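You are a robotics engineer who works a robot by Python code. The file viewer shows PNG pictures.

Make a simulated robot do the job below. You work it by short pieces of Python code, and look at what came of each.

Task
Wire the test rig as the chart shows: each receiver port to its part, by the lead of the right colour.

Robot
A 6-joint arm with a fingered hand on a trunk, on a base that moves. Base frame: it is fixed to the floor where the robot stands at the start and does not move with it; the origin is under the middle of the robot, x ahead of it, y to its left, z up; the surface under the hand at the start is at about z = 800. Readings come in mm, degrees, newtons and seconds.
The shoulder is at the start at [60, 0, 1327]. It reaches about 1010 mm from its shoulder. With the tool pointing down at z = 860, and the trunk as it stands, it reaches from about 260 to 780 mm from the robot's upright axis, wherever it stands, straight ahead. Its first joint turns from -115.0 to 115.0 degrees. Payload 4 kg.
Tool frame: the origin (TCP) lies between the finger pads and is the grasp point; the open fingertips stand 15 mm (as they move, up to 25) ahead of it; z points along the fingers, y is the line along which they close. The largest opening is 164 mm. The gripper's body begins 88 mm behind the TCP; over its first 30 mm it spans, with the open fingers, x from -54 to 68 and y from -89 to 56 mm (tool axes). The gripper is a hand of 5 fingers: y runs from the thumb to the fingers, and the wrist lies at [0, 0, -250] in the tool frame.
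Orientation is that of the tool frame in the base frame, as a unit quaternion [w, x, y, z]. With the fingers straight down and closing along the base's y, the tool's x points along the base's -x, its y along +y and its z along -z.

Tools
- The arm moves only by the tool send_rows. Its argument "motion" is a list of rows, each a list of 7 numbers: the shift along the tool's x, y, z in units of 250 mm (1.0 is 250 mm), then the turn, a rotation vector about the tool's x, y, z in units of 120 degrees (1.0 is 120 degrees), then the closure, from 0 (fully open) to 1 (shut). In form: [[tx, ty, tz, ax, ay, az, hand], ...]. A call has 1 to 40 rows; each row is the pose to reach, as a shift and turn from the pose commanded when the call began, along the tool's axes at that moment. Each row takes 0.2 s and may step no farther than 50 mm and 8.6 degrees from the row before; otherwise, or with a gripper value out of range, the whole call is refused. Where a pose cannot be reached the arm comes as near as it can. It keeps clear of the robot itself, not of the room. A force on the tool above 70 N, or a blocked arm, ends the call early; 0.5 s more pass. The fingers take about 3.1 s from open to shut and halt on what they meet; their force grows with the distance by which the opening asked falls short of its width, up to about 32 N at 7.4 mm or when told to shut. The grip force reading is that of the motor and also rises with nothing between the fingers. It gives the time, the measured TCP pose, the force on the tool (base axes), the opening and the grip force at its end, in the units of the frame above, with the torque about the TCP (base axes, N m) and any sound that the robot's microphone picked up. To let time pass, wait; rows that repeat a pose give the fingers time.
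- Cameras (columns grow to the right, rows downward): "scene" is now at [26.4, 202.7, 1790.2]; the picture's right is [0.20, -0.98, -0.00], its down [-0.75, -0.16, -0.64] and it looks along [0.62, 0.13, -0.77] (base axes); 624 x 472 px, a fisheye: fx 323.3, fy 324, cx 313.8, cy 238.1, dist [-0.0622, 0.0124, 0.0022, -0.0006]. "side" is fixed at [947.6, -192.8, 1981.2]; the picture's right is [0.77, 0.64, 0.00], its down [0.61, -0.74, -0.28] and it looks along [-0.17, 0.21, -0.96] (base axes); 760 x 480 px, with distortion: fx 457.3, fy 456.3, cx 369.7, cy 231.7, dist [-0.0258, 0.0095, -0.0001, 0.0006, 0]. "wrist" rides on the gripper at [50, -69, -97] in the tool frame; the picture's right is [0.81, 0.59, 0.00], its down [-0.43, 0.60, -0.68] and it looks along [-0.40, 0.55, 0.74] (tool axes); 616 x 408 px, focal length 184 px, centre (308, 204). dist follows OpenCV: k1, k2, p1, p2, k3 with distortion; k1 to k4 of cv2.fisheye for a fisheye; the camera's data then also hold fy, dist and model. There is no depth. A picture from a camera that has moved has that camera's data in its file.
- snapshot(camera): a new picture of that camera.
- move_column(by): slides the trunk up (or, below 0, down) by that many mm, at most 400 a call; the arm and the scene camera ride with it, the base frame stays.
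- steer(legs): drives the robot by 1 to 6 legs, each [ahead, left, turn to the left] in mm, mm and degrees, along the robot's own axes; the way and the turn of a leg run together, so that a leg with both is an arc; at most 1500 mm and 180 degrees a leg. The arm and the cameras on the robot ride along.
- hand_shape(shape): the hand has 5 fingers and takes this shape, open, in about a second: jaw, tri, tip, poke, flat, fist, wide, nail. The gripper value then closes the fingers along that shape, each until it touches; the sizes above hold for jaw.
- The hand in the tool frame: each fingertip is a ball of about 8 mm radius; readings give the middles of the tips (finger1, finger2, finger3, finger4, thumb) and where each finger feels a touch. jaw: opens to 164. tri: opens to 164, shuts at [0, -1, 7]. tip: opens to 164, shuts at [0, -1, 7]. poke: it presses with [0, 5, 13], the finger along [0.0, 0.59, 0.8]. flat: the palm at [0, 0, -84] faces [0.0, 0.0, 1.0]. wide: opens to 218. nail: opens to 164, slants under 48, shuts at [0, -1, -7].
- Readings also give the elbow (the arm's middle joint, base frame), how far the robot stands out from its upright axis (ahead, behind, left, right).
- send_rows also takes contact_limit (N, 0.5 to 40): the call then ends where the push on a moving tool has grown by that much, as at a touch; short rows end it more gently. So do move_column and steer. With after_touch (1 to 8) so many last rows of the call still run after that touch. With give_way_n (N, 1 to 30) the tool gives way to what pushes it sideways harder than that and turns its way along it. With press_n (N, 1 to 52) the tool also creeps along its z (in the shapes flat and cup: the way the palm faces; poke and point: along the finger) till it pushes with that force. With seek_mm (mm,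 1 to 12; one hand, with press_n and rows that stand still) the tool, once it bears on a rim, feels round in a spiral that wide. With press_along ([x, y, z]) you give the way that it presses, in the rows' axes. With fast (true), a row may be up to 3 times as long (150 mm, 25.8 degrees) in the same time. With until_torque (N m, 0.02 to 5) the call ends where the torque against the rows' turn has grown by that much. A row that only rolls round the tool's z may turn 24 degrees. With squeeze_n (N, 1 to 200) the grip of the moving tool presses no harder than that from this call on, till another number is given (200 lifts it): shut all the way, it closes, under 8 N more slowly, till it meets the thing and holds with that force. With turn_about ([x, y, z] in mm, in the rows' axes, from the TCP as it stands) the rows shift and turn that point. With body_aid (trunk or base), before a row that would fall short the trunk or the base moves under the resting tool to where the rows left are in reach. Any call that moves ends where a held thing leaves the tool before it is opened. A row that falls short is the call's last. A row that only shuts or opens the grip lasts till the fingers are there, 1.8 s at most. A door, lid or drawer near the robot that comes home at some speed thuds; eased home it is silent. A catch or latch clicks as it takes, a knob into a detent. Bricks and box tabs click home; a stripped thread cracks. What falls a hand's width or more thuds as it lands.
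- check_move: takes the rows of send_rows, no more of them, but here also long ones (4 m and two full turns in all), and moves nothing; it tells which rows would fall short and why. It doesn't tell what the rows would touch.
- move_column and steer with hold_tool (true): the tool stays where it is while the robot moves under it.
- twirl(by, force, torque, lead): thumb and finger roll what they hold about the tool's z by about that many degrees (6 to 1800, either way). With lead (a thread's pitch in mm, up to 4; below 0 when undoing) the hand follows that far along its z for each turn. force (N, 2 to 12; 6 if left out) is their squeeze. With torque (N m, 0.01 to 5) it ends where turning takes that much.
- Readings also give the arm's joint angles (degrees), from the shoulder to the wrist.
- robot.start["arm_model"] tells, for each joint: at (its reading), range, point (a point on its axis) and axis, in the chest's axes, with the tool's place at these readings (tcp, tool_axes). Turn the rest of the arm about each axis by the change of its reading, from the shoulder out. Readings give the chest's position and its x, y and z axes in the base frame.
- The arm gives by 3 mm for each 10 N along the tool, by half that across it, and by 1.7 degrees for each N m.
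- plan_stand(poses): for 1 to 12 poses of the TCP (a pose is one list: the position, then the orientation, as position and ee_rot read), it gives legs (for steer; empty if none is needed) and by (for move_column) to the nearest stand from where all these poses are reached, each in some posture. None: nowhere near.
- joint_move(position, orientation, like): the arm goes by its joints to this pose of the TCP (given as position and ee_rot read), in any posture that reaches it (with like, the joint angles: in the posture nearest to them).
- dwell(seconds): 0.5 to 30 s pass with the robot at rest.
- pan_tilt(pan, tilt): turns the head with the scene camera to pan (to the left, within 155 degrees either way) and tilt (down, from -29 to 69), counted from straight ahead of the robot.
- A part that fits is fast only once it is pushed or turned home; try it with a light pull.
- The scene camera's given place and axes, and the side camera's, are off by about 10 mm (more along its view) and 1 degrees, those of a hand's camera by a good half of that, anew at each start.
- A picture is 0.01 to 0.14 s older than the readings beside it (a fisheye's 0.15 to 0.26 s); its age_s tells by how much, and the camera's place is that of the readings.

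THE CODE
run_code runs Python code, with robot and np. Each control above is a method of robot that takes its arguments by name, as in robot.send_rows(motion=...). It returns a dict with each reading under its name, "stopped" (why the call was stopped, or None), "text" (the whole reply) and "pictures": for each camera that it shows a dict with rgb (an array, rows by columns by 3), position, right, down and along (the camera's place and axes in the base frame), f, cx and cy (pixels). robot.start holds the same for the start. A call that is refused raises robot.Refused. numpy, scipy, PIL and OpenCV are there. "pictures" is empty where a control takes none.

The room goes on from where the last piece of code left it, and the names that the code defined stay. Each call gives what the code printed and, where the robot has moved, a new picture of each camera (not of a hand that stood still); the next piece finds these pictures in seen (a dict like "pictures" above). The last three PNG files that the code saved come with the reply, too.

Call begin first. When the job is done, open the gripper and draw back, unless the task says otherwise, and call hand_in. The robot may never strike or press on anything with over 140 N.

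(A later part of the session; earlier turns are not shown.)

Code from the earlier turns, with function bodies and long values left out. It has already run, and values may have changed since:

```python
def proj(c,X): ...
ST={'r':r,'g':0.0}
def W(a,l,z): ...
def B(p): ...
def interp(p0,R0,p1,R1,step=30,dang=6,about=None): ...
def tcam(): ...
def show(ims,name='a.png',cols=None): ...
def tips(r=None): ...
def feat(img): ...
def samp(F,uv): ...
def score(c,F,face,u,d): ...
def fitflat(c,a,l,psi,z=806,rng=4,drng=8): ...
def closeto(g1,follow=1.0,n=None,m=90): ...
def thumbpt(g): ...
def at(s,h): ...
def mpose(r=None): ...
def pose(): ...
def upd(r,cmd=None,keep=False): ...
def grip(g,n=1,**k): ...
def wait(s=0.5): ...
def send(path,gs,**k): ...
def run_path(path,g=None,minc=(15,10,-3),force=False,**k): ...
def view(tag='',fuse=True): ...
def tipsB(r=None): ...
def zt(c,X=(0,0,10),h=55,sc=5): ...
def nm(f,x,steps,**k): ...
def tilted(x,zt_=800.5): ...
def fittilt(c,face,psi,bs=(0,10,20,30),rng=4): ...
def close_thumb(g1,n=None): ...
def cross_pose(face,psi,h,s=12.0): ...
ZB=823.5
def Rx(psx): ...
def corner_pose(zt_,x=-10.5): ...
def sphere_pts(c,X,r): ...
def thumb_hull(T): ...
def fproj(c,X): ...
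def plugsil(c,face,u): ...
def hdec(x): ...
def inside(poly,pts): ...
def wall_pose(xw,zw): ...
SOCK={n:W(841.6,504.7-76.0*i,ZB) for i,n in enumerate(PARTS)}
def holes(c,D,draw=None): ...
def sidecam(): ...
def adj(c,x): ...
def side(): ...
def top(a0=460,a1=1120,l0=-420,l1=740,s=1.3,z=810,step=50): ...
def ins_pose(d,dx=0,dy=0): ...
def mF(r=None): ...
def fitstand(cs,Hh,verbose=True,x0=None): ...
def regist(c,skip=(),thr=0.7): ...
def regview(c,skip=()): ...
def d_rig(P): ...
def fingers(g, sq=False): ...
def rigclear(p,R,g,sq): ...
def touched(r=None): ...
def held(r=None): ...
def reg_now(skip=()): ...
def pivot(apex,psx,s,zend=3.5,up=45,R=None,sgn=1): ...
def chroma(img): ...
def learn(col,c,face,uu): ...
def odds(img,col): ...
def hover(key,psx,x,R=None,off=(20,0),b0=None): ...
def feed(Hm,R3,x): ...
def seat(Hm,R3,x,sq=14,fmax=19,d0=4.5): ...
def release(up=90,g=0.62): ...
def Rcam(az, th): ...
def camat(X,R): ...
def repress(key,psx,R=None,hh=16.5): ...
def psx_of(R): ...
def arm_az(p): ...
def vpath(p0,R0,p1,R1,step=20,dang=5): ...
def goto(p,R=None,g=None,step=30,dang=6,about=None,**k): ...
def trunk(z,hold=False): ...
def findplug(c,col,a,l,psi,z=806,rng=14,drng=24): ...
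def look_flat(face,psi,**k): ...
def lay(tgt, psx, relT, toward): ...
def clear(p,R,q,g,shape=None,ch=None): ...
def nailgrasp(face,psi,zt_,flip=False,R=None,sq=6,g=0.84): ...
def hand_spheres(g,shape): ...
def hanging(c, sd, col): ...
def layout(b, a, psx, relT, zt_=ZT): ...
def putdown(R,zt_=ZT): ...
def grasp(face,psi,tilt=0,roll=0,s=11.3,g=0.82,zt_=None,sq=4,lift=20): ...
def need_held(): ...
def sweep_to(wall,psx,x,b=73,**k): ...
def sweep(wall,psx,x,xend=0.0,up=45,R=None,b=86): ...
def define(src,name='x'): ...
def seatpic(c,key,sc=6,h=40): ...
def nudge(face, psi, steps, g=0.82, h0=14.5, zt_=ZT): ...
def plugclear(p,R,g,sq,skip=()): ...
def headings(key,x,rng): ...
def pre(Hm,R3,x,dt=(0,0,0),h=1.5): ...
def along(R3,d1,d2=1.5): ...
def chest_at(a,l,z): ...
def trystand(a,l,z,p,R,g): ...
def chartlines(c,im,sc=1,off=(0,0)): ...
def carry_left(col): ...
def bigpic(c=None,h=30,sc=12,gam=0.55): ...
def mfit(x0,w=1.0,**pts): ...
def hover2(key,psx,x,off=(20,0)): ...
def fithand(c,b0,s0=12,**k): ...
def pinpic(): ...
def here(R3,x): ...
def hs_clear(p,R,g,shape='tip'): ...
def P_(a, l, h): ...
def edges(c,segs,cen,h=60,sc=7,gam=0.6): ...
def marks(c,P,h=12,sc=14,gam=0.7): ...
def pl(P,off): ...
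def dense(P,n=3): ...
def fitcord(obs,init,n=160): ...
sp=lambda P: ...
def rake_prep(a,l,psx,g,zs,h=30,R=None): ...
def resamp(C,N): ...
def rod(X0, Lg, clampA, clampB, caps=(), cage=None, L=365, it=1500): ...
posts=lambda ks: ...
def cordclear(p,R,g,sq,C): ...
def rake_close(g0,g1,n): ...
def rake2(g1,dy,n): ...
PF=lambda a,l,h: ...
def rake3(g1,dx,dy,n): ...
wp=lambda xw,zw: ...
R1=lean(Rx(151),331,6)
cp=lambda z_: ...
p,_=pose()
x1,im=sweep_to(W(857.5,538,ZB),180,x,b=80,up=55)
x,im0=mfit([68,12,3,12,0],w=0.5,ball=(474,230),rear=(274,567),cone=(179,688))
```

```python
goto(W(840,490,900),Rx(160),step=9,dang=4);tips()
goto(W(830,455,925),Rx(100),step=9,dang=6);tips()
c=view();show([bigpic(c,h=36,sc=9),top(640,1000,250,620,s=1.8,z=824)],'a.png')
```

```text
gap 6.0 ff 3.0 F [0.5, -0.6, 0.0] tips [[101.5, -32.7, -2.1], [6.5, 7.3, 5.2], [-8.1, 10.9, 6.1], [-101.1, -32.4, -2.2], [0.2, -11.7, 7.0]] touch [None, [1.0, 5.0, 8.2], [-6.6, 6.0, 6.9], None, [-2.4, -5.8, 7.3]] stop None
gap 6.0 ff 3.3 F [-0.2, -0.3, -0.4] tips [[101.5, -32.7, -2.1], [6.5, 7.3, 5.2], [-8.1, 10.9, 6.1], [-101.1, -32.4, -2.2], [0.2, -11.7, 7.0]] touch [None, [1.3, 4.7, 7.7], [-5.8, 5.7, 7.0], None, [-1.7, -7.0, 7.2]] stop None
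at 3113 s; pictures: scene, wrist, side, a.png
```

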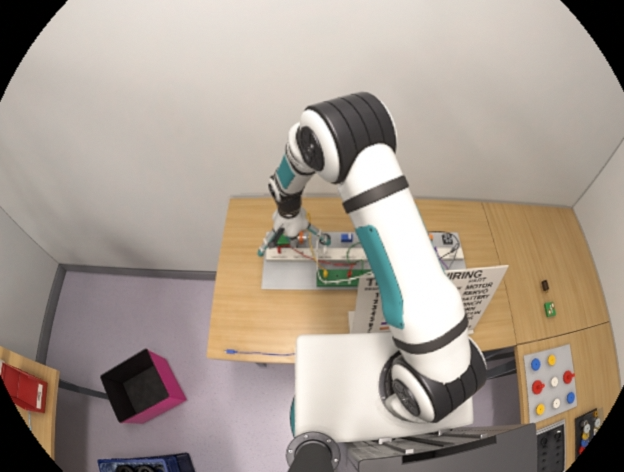

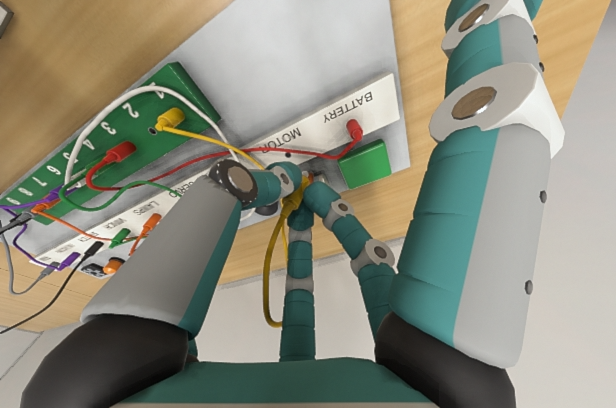

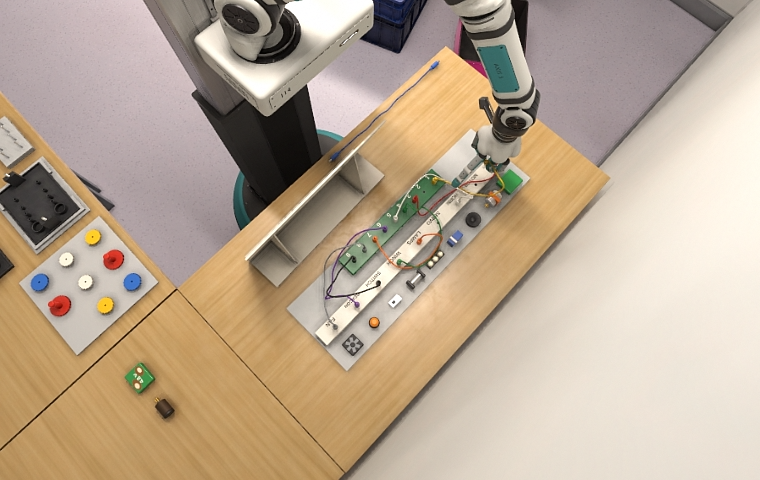

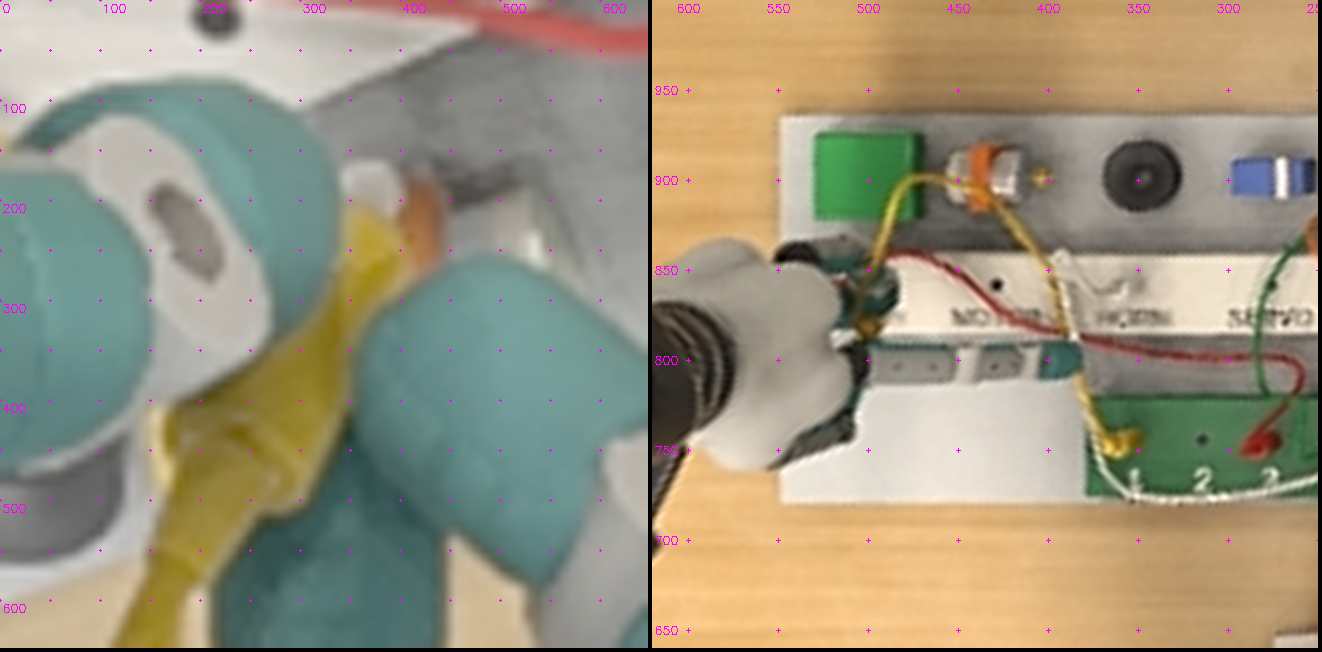

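```python
import inspect
print(x)
im0=bigpic(h=36,sc=9)
show([im0]) if False else None
from PIL import Image
Image.fromarray(im0).save('/tmp/a.png')
tips()
```

```text
[64.5  5.5  3.8 12.7  0.8]
gap 6.0 ff 3.3 F [-0.2, -0.3, -0.4] tips [[101.5, -32.7, -2.1], [6.5, 7.3, 5.2], [-8.1, 10.9, 6.1], [-101.1, -32.4, -2.2], [0.2, -11.7, 7.0]] touch [None, [1.3, 4.7, 7.7], [-5.8, 5.7, 7.0], None, [-1.7, -7.0, 7.2]] stop None
at 3113 s; pictures: a.png
```

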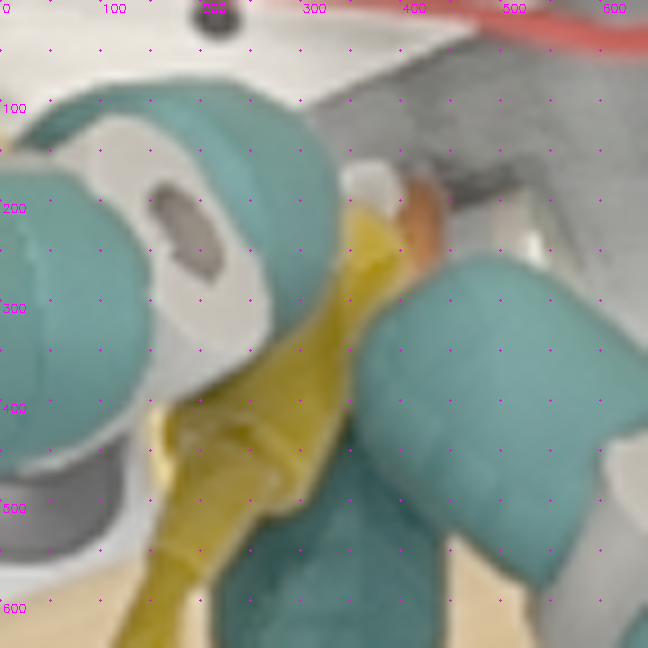

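```python
x,im=mfit(x,w=0.5,ball=(370,190),rear=(228,465),cone=(182,572))
show([im])
headings('MOTOR',x,[100,60,30,0,330,300])
print(B(pose()[0]))
```

```text
mfit [70.   3.3  3.7 12.9  0.9] 2.2 tip [ 4.4  0.9 29.2] centre [-3.5 -0.4  7.8]
100 plugs [6.5, 15.7, 15.7, 15.7] splayed [np.float64(6.5), np.float64(14.4)]
60 plugs [6.0, -11.4, -11.4, -11.4] splayed [np.float64(6.0), np.float64(-11.4)]
30 plugs [22.9, 19.5, 15.9, 9.9] splayed [np.float64(7.2), np.float64(20.2)]
0 plugs [22.1, 18.5, 14.8, 8.7] splayed [np.float64(9.8), np.float64(31.8)]
330 plugs [21.1, 17.2, 13.7, 7.8] splayed [np.float64(11.7), np.float64(33.3)]
300 plugs [9.5, 18.2, 18.2, 16.1] splayed [np.float64(7.2), np.float64(16.6)]
[829.9 453.3 926.4]
at 3113 s; pictures: a.png
```

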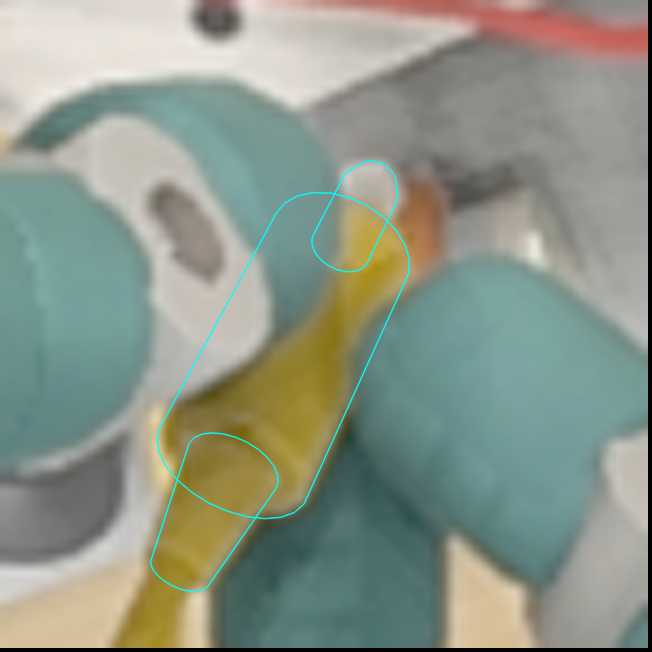

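```python
goto(W(835,445,915),Rx(50),step=10,dang=5);wait();c1=view(fuse=False);tips()
goto(W(838,435,905),Rx(0),step=10,dang=5);wait();c2=view(fuse=False);tips()
im=bigpic(c2,h=36,sc=9)
show([c1['rgb'],c2['rgb'],im],cols=2)
```

```text
gap 6.0 ff 3.3 F [-0.6, -0.5, 0.1] tips [[101.5, -32.7, -2.1], [6.5, 7.3, 5.2], [-8.1, 10.9, 6.1], [-101.1, -32.4, -2.2], [0.2, -11.7, 7.0]] touch [None, [0.7, 5.0, 8.1], [-5.8, 5.9, 7.3], None, [-1.5, -5.8, 7.4]] stop None
gap 6.0 ff 2.9 F [-0.3, -0.9, 0.1] tips [[101.5, -32.7, -2.1], [6.5, 7.3, 5.2], [-8.1, 10.9, 6.1], [-101.1, -32.4, -2.2], [0.2, -11.7, 7.0]] touch [None, [1.0, 5.3, 8.2], [-6.0, 5.6, 6.7], None, [-2.0, -5.8, 7.2]] stop None
at 3119 s; pictures: scene, wrist, side, a.png
```

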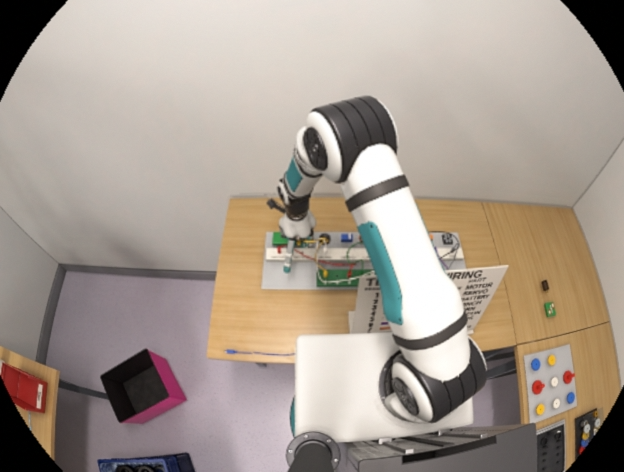

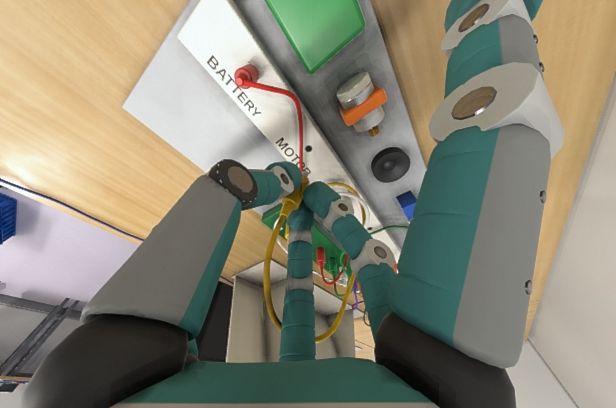

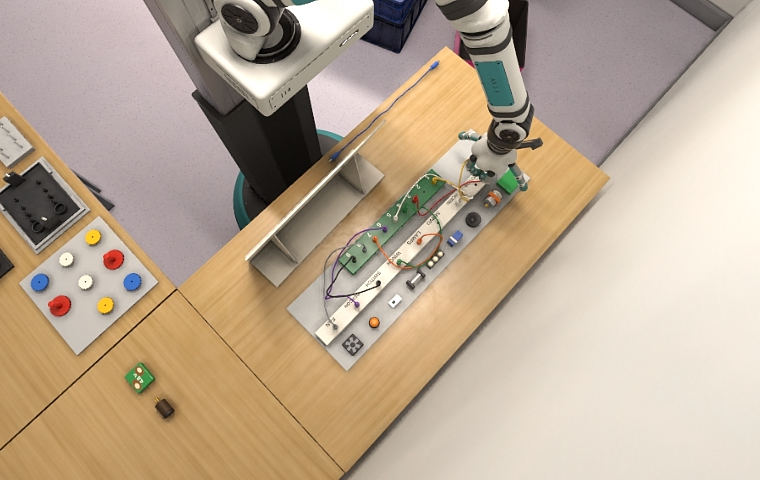

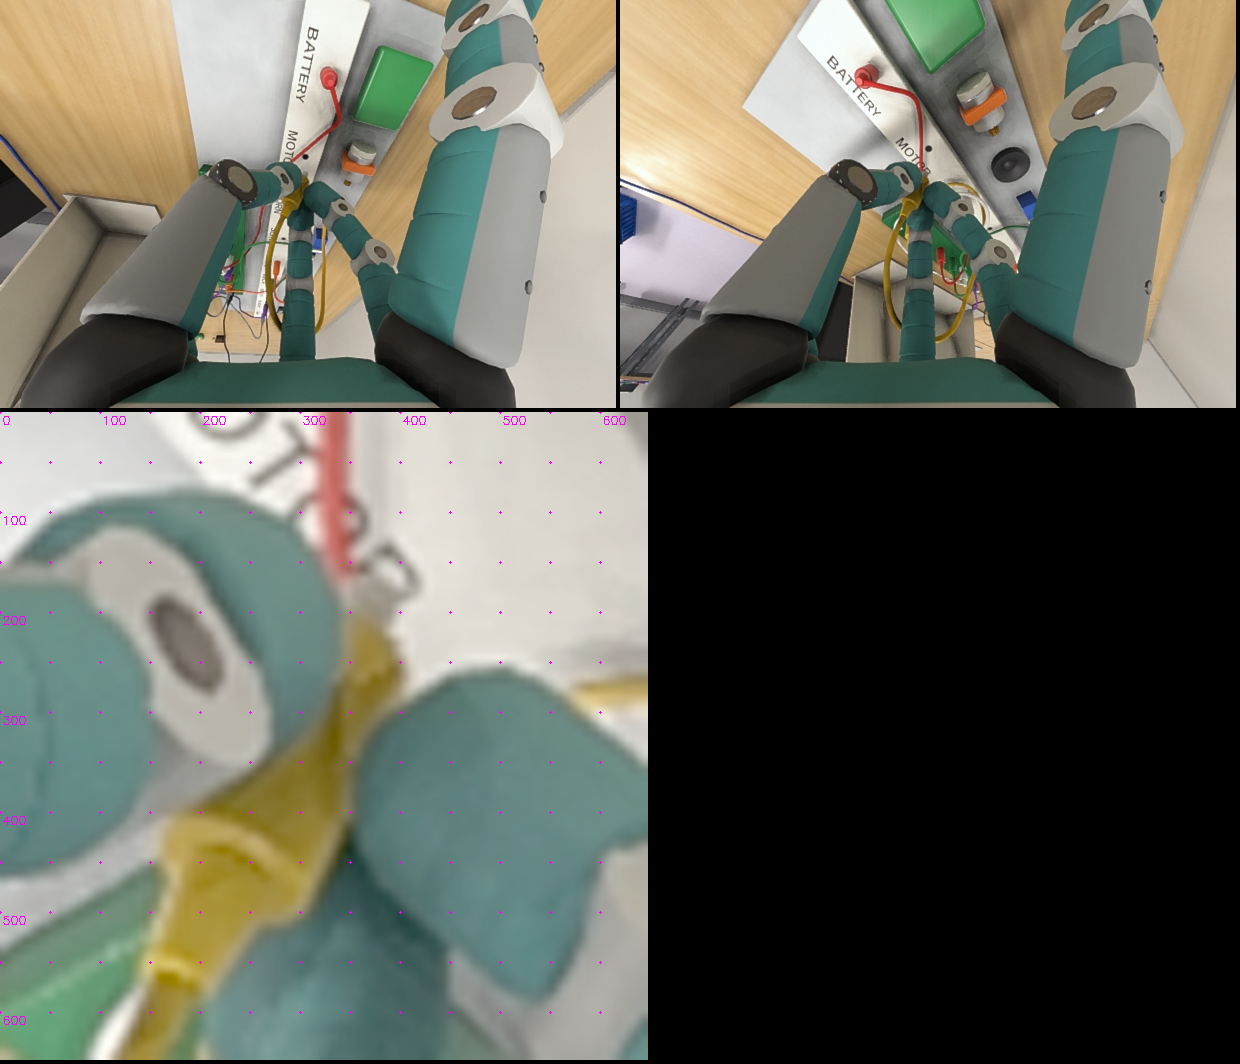

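```python
Hm,R3,c=hover2('MOTOR',0,x)
im=bigpic(c,h=36,sc=9)
show([c['rgb'],im])
```

```text
reg (array([-0.4, -1.9]), 1)
Traceback (most recent call last):
  File "code319", line 1, in <module>
    Hm,R3,c=hover2('MOTOR',0,x)
            ~~~~~~^^^^^^^^^^^^^
  File "code147", line 7, in hover2
    goto(H-R3@np.array([off[0],off[1],6.5+x[3]+10+9]),R3,step=7);c=reg_now();need_held()
                                                                             ~~~~~~~~~^^
  File "code78", line 18, in need_held
    if not held(): raise RuntimeError('plug not held')
                   ^^^^^^^^^^^^^^^^^^^^^^^^^^^^^^^^^^^
RuntimeError: plug not held
at 3122 s; pictures: scene, wrist, side
```

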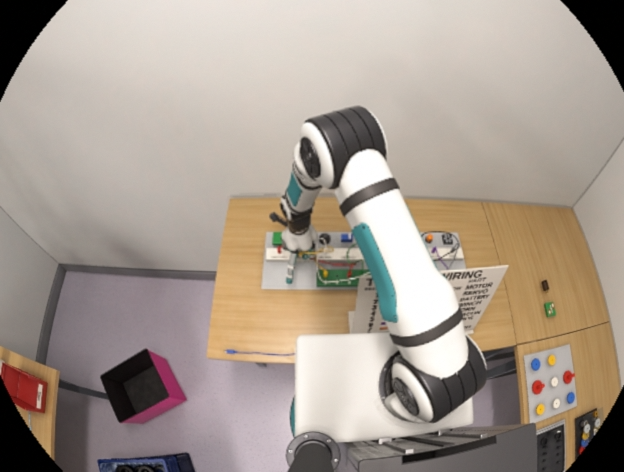

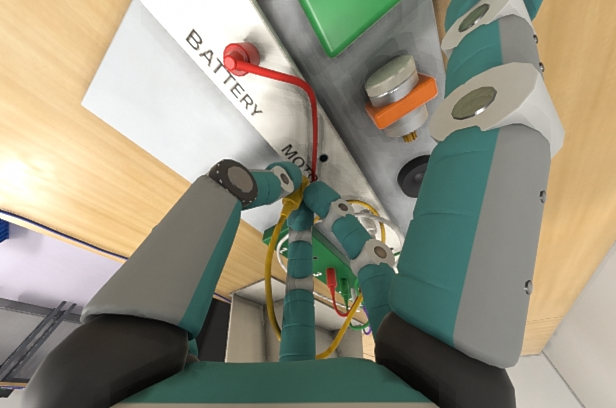

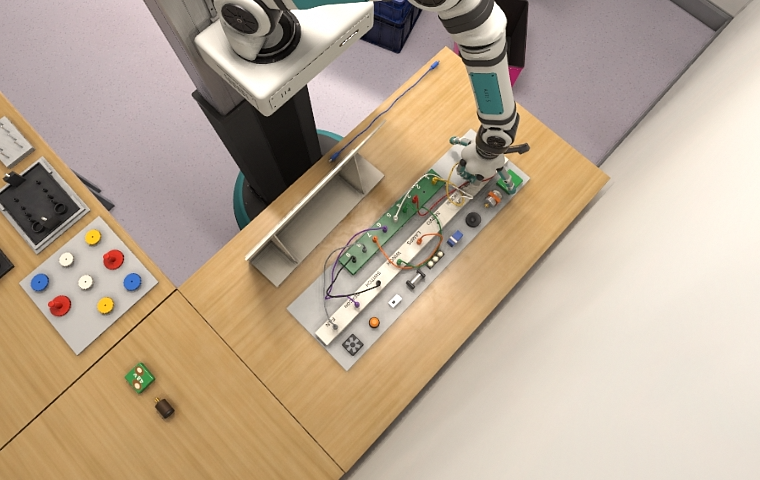

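```python
tips()
c=view();H=SOCK['MOTOR'];R3=Rx(0)
hs=holes(c,{'MOTOR':H});print(hs['MOTOR'][1],B(hs['MOTOR'][0]))
im=bigpic(c,h=50,sc=8)
show([im])
```

```text
gap 6.0 ff 3.1 F [-0.4, -0.3, 0.1] tips [[101.5, -32.7, -2.1], [6.5, 7.3, 5.2], [-8.1, 10.9, 6.1], [-101.1, -32.4, -2.2], [0.2, -11.7, 7.0]] touch [None, [1.5, 4.3, 7.9], [-5.8, 6.5, 6.9], None, [-1.7, -6.3, 7.2]] stop None
1.469782829284668 [841.5 428.3 823.5]
at 3122 s; pictures: a.png
```

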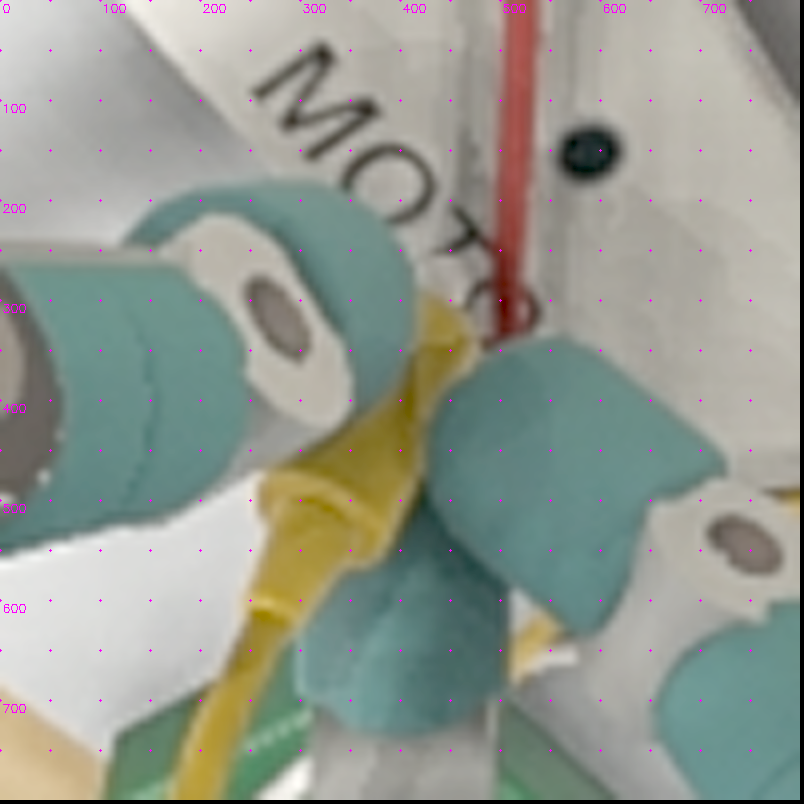

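```python
def held(r=None):
    r=r or ST['r'];return 4.5<r['finger_gap']<16 and r['finger_force']>1.5
Hm=hs['MOTOR'][0]
p,_=pose();goto(p+[0,0,22],R3,step=5)
f_,u_=hdec(x);hc=f_+7.5*u_
goto(Hm+[0,0,30]-R3@(hc+[0,2,0]*np.array(-1)),R3,step=5)
goto(Hm+[0,0,14]-R3@(hc+[0,2,0]*np.array(-1)),R3,step=4);wait();c0=view(fuse=False)
ims=pre(Hm,R3,x);tips()
show([bigpic(c0,h=30,sc=7)]+ims)
```

```text
gap 6.0 ff 3.6 F [-0.2, -0.4, -0.2] tips [[101.5, -32.7, -2.1], [6.5, 7.3, 5.2], [-8.1, 10.9, 6.1], [-101.1, -32.4, -2.2], [0.2, -11.7, 7.0]] touch [None, [0.5, 4.7, 8.5], [-5.8, 6.3, 6.9], None, [-1.6, -6.1, 7.7]] stop None
at 3128 s; pictures: scene, wrist, side, a.png
```

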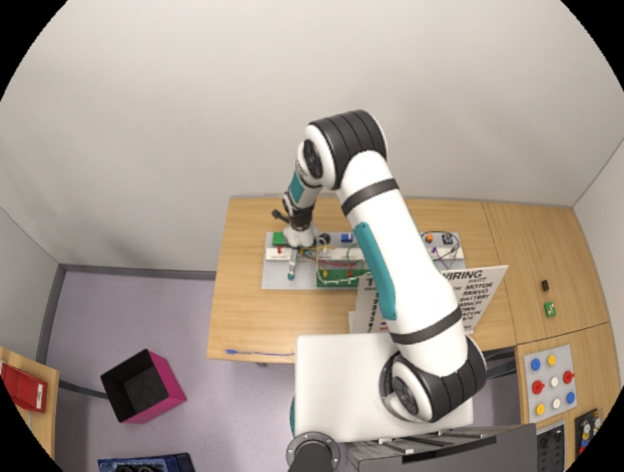

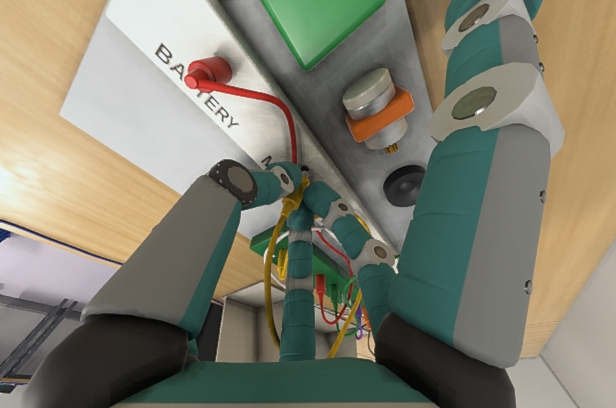

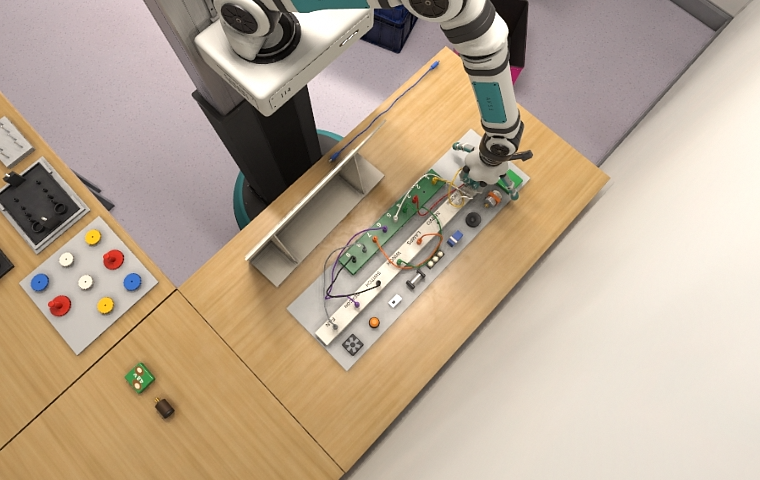

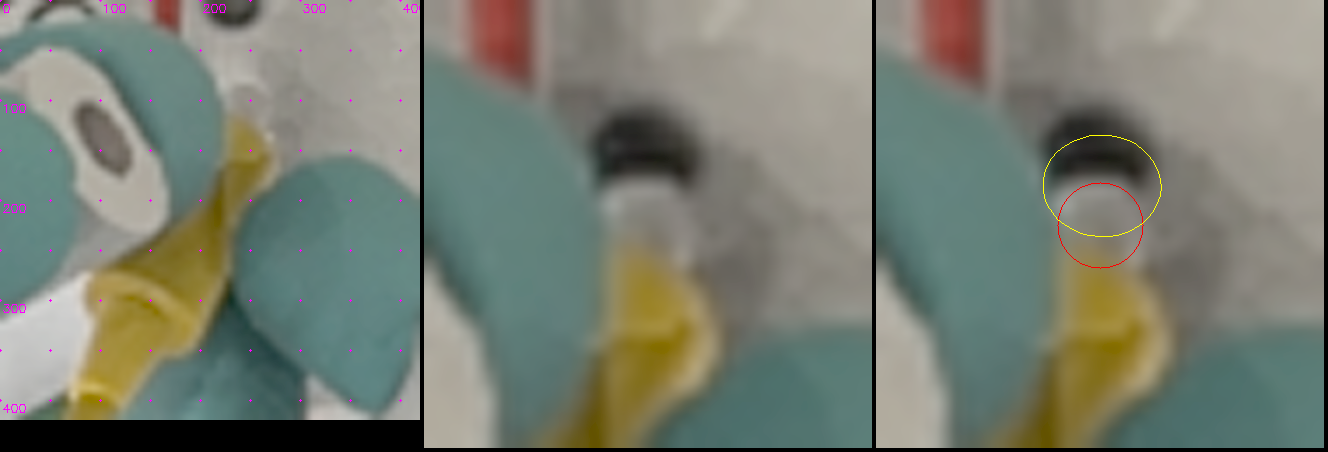

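```python
im1=along(R3,(0.7,-1.25,2.0),d2=0.3)
im2=along(R3,(0,0,1.5),d2=0.3)
tips();show([im1,im2])
```

```text
fed [-0.1  0.4  0.3] None
fed [-0.8  0.4  1.9] None
gap 5.8 ff 4.1 F [-0.3, 1.0, 2.1] tips [[100.2, -31.7, -1.2], [6.5, 7.3, 5.2], [-7.8, 11.1, 8.3], [-102.3, -32.8, -1.4], [0.3, -12.0, 6.6]] touch [None, [0.3, 4.1, 7.9], [-6.0, 6.4, 7.8], None, [-2.2, -5.9, 6.6]] stop None
at 3131 s; pictures: scene, wrist, side, a.png
```

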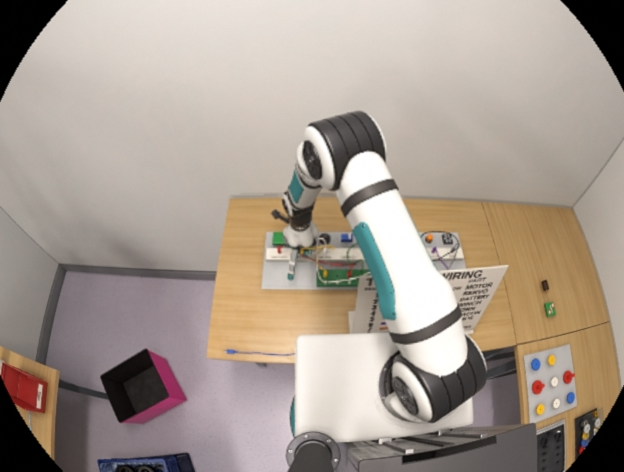

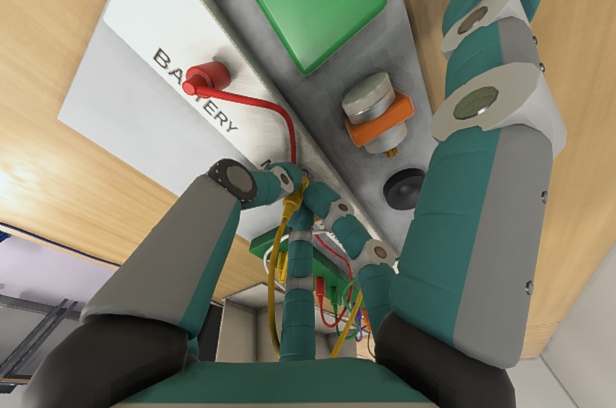

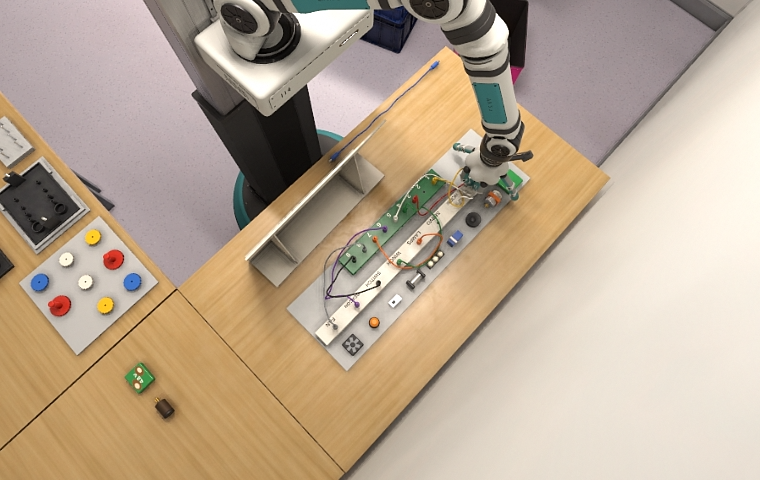

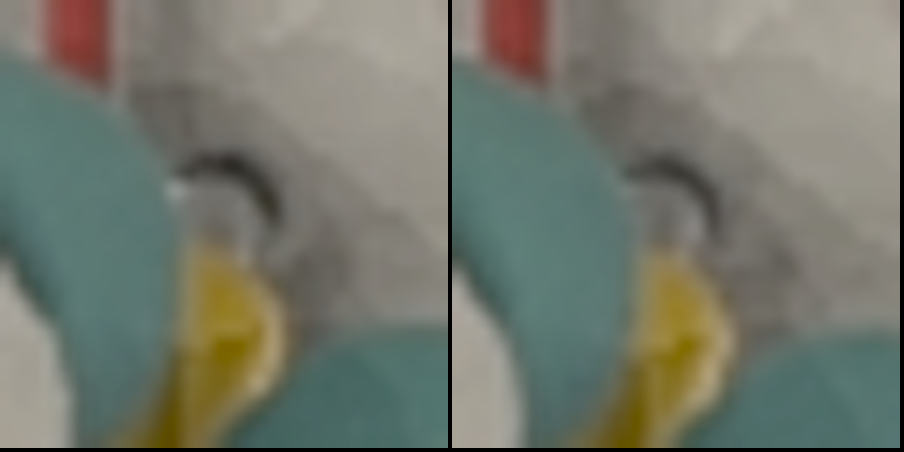

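```python
Hm=here(R3,x)
f_,u_=hdec(x);cen=f_-x[3]*u_;L=x[3]+10
print('cur depth-equivalent',L-((pose()[0]+R3@cen)[2]-Hm[2]))
sp=lambda d:(Hm+[0,0,L-d]-R3@cen,R3)
p0=pose()[0];p1=sp(3.0)[0];ims=[]
for t in (0.5,1.0):
    r=send(interp(*pose(),p0+(p1-p0)*t,R3,step=0.8),1.0,contact_limit=5);wait();print(mF(),r['stopped']);ims.append(bigpic(view(fuse=False),h=36,sc=8))
tips();show(ims)
```

```text
cur depth-equivalent 3.861744635783552
[-1.5  0.2  1. ] None
[-0.9  0.1  1.8] None
gap 4.2 ff 4.0 F [-0.9, 0.2, 2.6] tips [[99.9, -33.1, -1.5], [6.9, 6.9, 5.7], [-7.3, 11.3, 8.0], [-100.2, -32.1, -0.6], [0.4, -10.6, 6.9]] touch [None, [-0.2, 4.0, 5.7], [-6.0, 6.3, 7.1], None, [-1.9, -5.8, 7.6]] stop None
at 3135 s; pictures: scene, wrist, side, a.png
```

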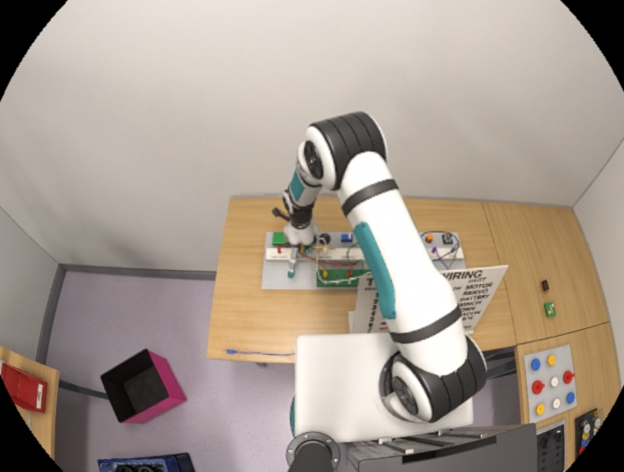

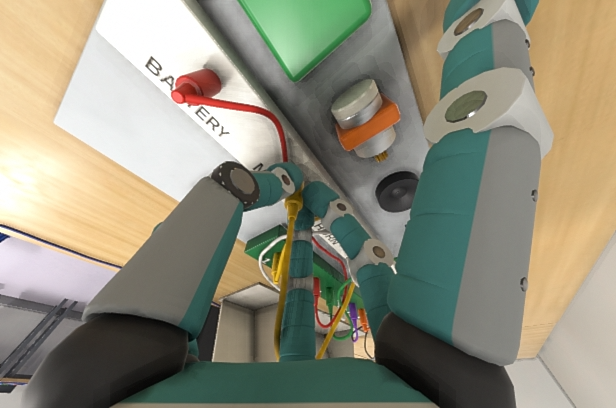

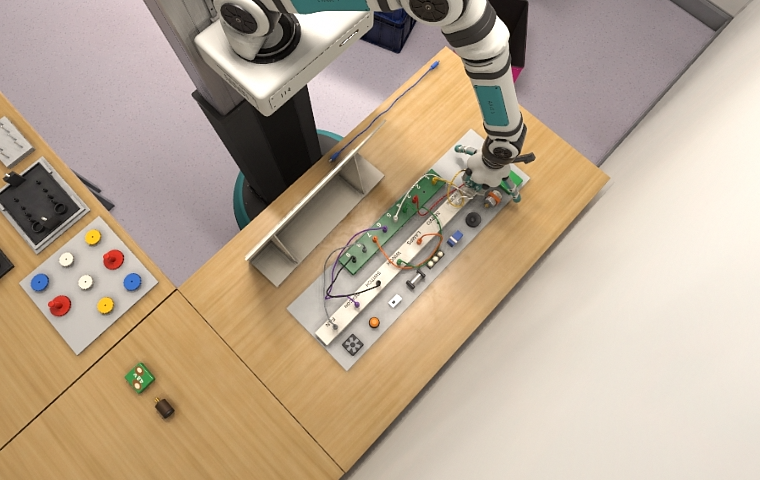

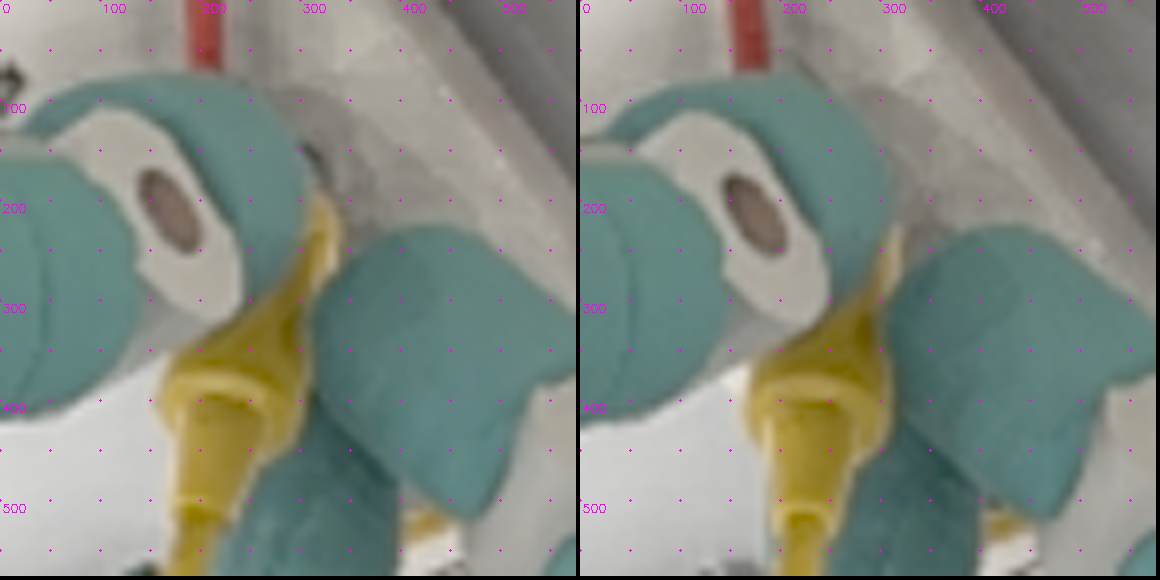

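```python
for d in (4.5,6,7.5,9):
    r=send(interp(*pose(),*sp(d),step=0.8),1.0);wait();F=mF()
    dep=L-((mpose()[0]+R3@cen)[2]-Hm[2]);print(d,round(dep,1),F,ST['r']['finger_gap'],r['stopped'])
    if F[2]>9: break
tips();show([bigpic(view(fuse=False),h=36,sc=9)])
```

```text
4.5 3.3 [-1.2 -0.2  3.4] 4.3 None
6 3.5 [-1.  -0.5  4.1] 4.4 None
7.5 5.2 [-0.3 -0.2  5.3] 4.4 None
9 6.6 [-0.   0.4  6.6] 4.5 None
gap 4.5 ff 4.2 F [0.8, 0.6, 6.0] tips [[97.2, -32.0, 0.3], [4.9, 7.3, 5.3], [-8.3, 11.2, 7.9], [-98.4, -32.0, 0.5], [0.4, -9.8, 6.3]] touch [None, [-0.2, 3.9, 5.7], [-5.6, 6.2, 8.4], None, [-3.0, -6.0, 6.7]] stop None
at 3140 s; pictures: scene, wrist, side, a.png
```

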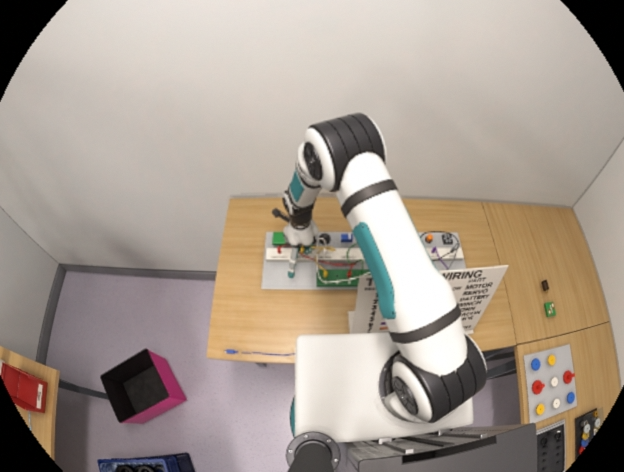

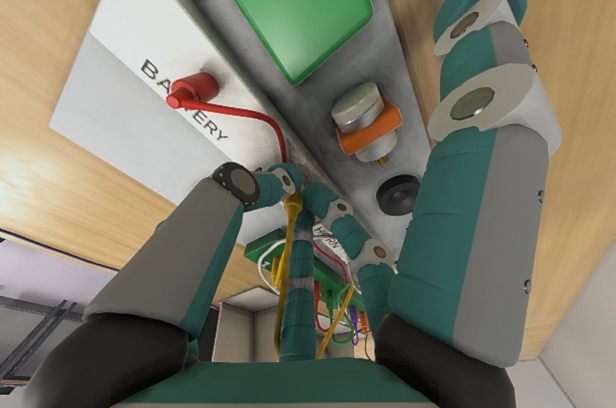

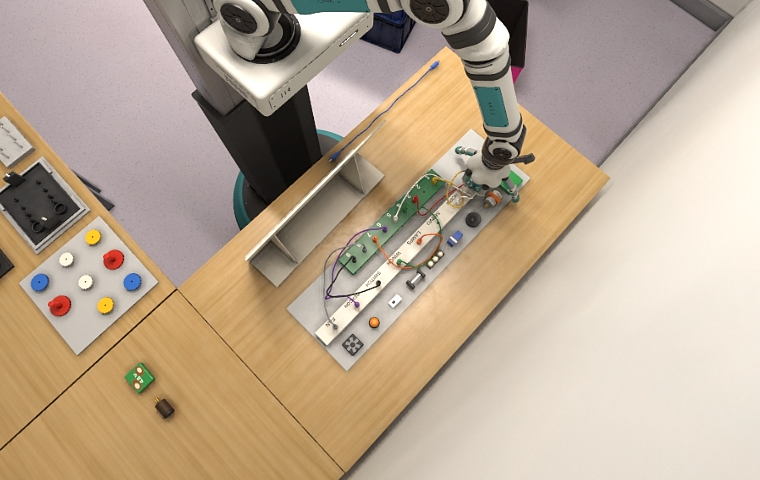

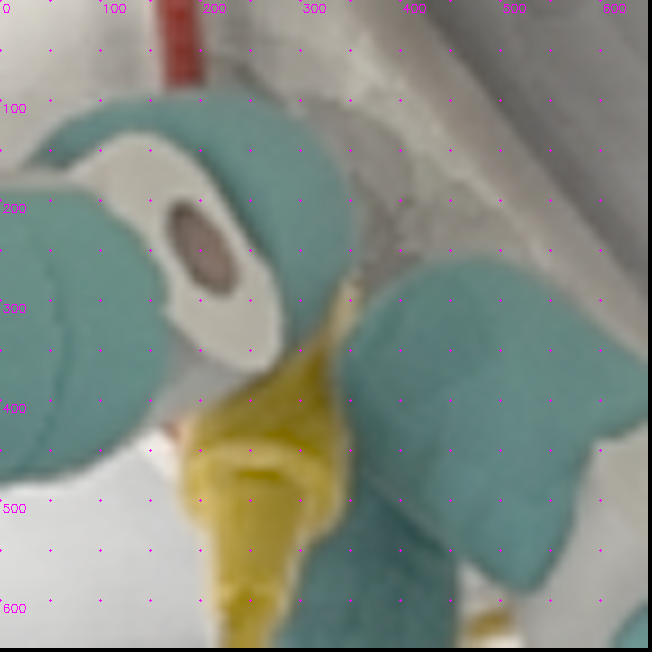

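```python
for d in (10.5,12,13.5):
    r=send(interp(*pose(),*sp(d),step=0.8),1.0);wait();F=mF()
    dep=L-((mpose()[0]+R3@cen)[2]-Hm[2]);print(d,round(dep,1),F,ST['r']['finger_gap'],r['stopped'])
    if F[2]>9: break
i1=bigpic(view(fuse=False),h=36,sc=9)
grip(1.0,2,squeeze_n=10);wait();print(mF());tips();show([i1,bigpic(view(fuse=False),h=36,sc=9)])
```

```text
10.5 7.5 [0.5 0.3 7. ] 4.5 None
12 8.4 [0.8 0.6 6.9] 4.5 None
13.5 10.0 [1.3 0.5 6.1] 4.5 None
[1.7 1.4 5.6]
gap 3.7 ff 10.4 F [1.8, 1.2, 5.8] tips [[89.2, -29.2, 5.8], [5.0, 4.5, 6.1], [-6.9, 11.9, 8.8], [-90.3, -29.4, 4.5], [0.3, -9.9, 5.7]] touch [None, [-1.1, 3.2, 5.6], [-5.8, 7.3, 7.2], None, [-2.8, -4.3, 7.2]] stop None
at 3144 s; pictures: scene, wrist, side, a.png
```

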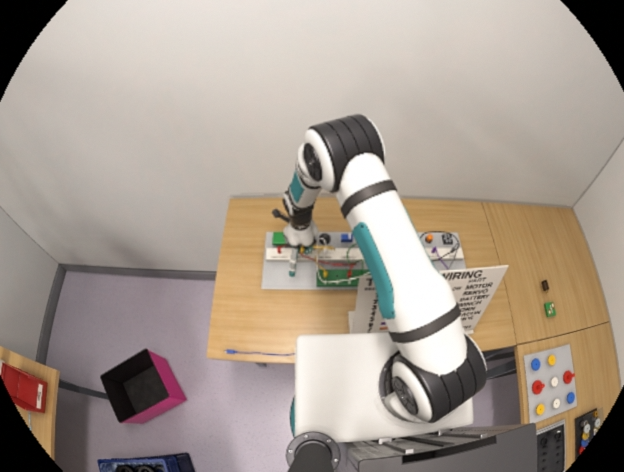

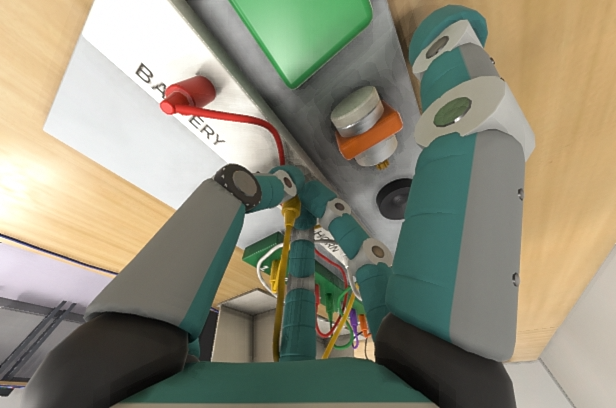

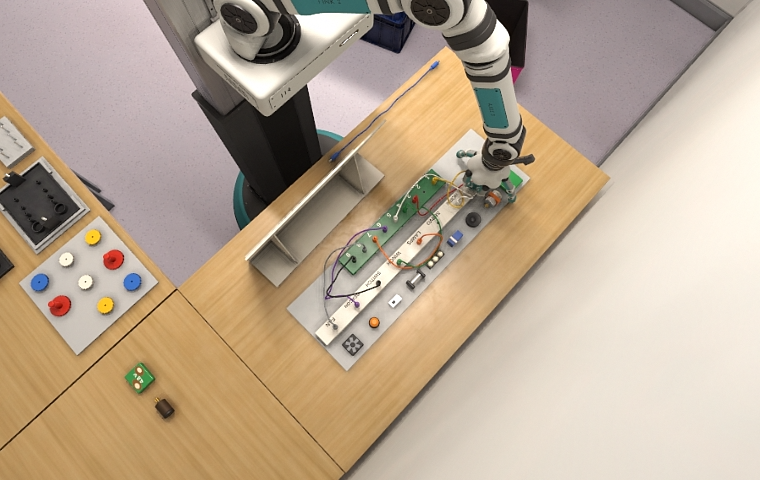

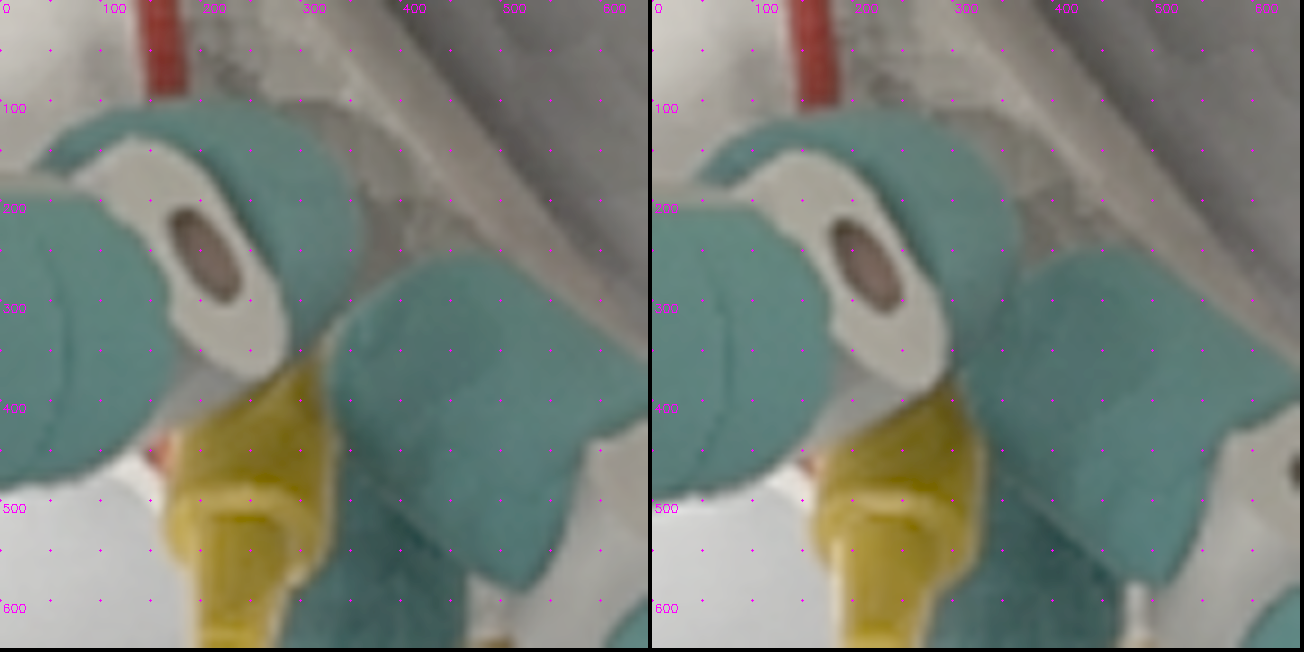

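```python
def rearfit(pt):
    im,off,sc=ST['big'];ct=tcam();p,R=mpose();Ht=R.T@(Hm-p);out=[]
    for dep in (0,2,4,6,8,10):
        rear=Ht+np.array([0,0,-(10-dep)-24.]);q=(proj(ct,rear[None])[0]-off+0.5)*sc-0.5;out.append((dep,q.round()))
    print('hole in tool',Ht);print(out)
rearfit(None)
for d in (14.7,15.9):
    r=send(interp(*pose(),*sp(d),step=0.8),1.0);wait();F=mF()
    dep=L-((mpose()[0]+R3@cen)[2]-Hm[2]);print(d,round(dep,1),F,ST['r']['finger_gap'],r['stopped'])
    if F[2]>14: break
tips();show([bigpic(view(fuse=False),h=42,sc=9)]);rearfit(None)
```

```text
hole in tool [-5.5 -1.2 20.5]
[(0, array([238., 559.])), (2, array([240., 539.])), (4, array([242., 519.])), (6, array([244., 499.])), (8, array([246., 480.])), (10, array([248., 461.]))]
14.7 9.8 [1.3 1.7 6.4] 3.7 None
15.9 12.8 [4.7 1.9 5.1] 2.9 None
gap 2.9 ff 9.6 F [3.8, 2.2, 5.8] tips [[89.2, -29.2, 5.8], [4.6, 2.7, 4.5], [-4.3, 11.2, 7.2], [-90.3, -29.4, 4.5], [0.1, -8.1, 6.3]] touch [None, None, [-4.5, 6.3, 6.7], None, [-3.4, -3.9, 5.9]] stop None
hole in tool [-7.4 -2.2 17.9]
[(0, array([258., 644.])), (2, array([261., 623.])), (4, array([263., 602.])), (6, array([266., 582.])), (8, array([268., 562.])), (10, array([270., 543.]))]
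at 3147 s; pictures: scene, wrist, side, a.png
```

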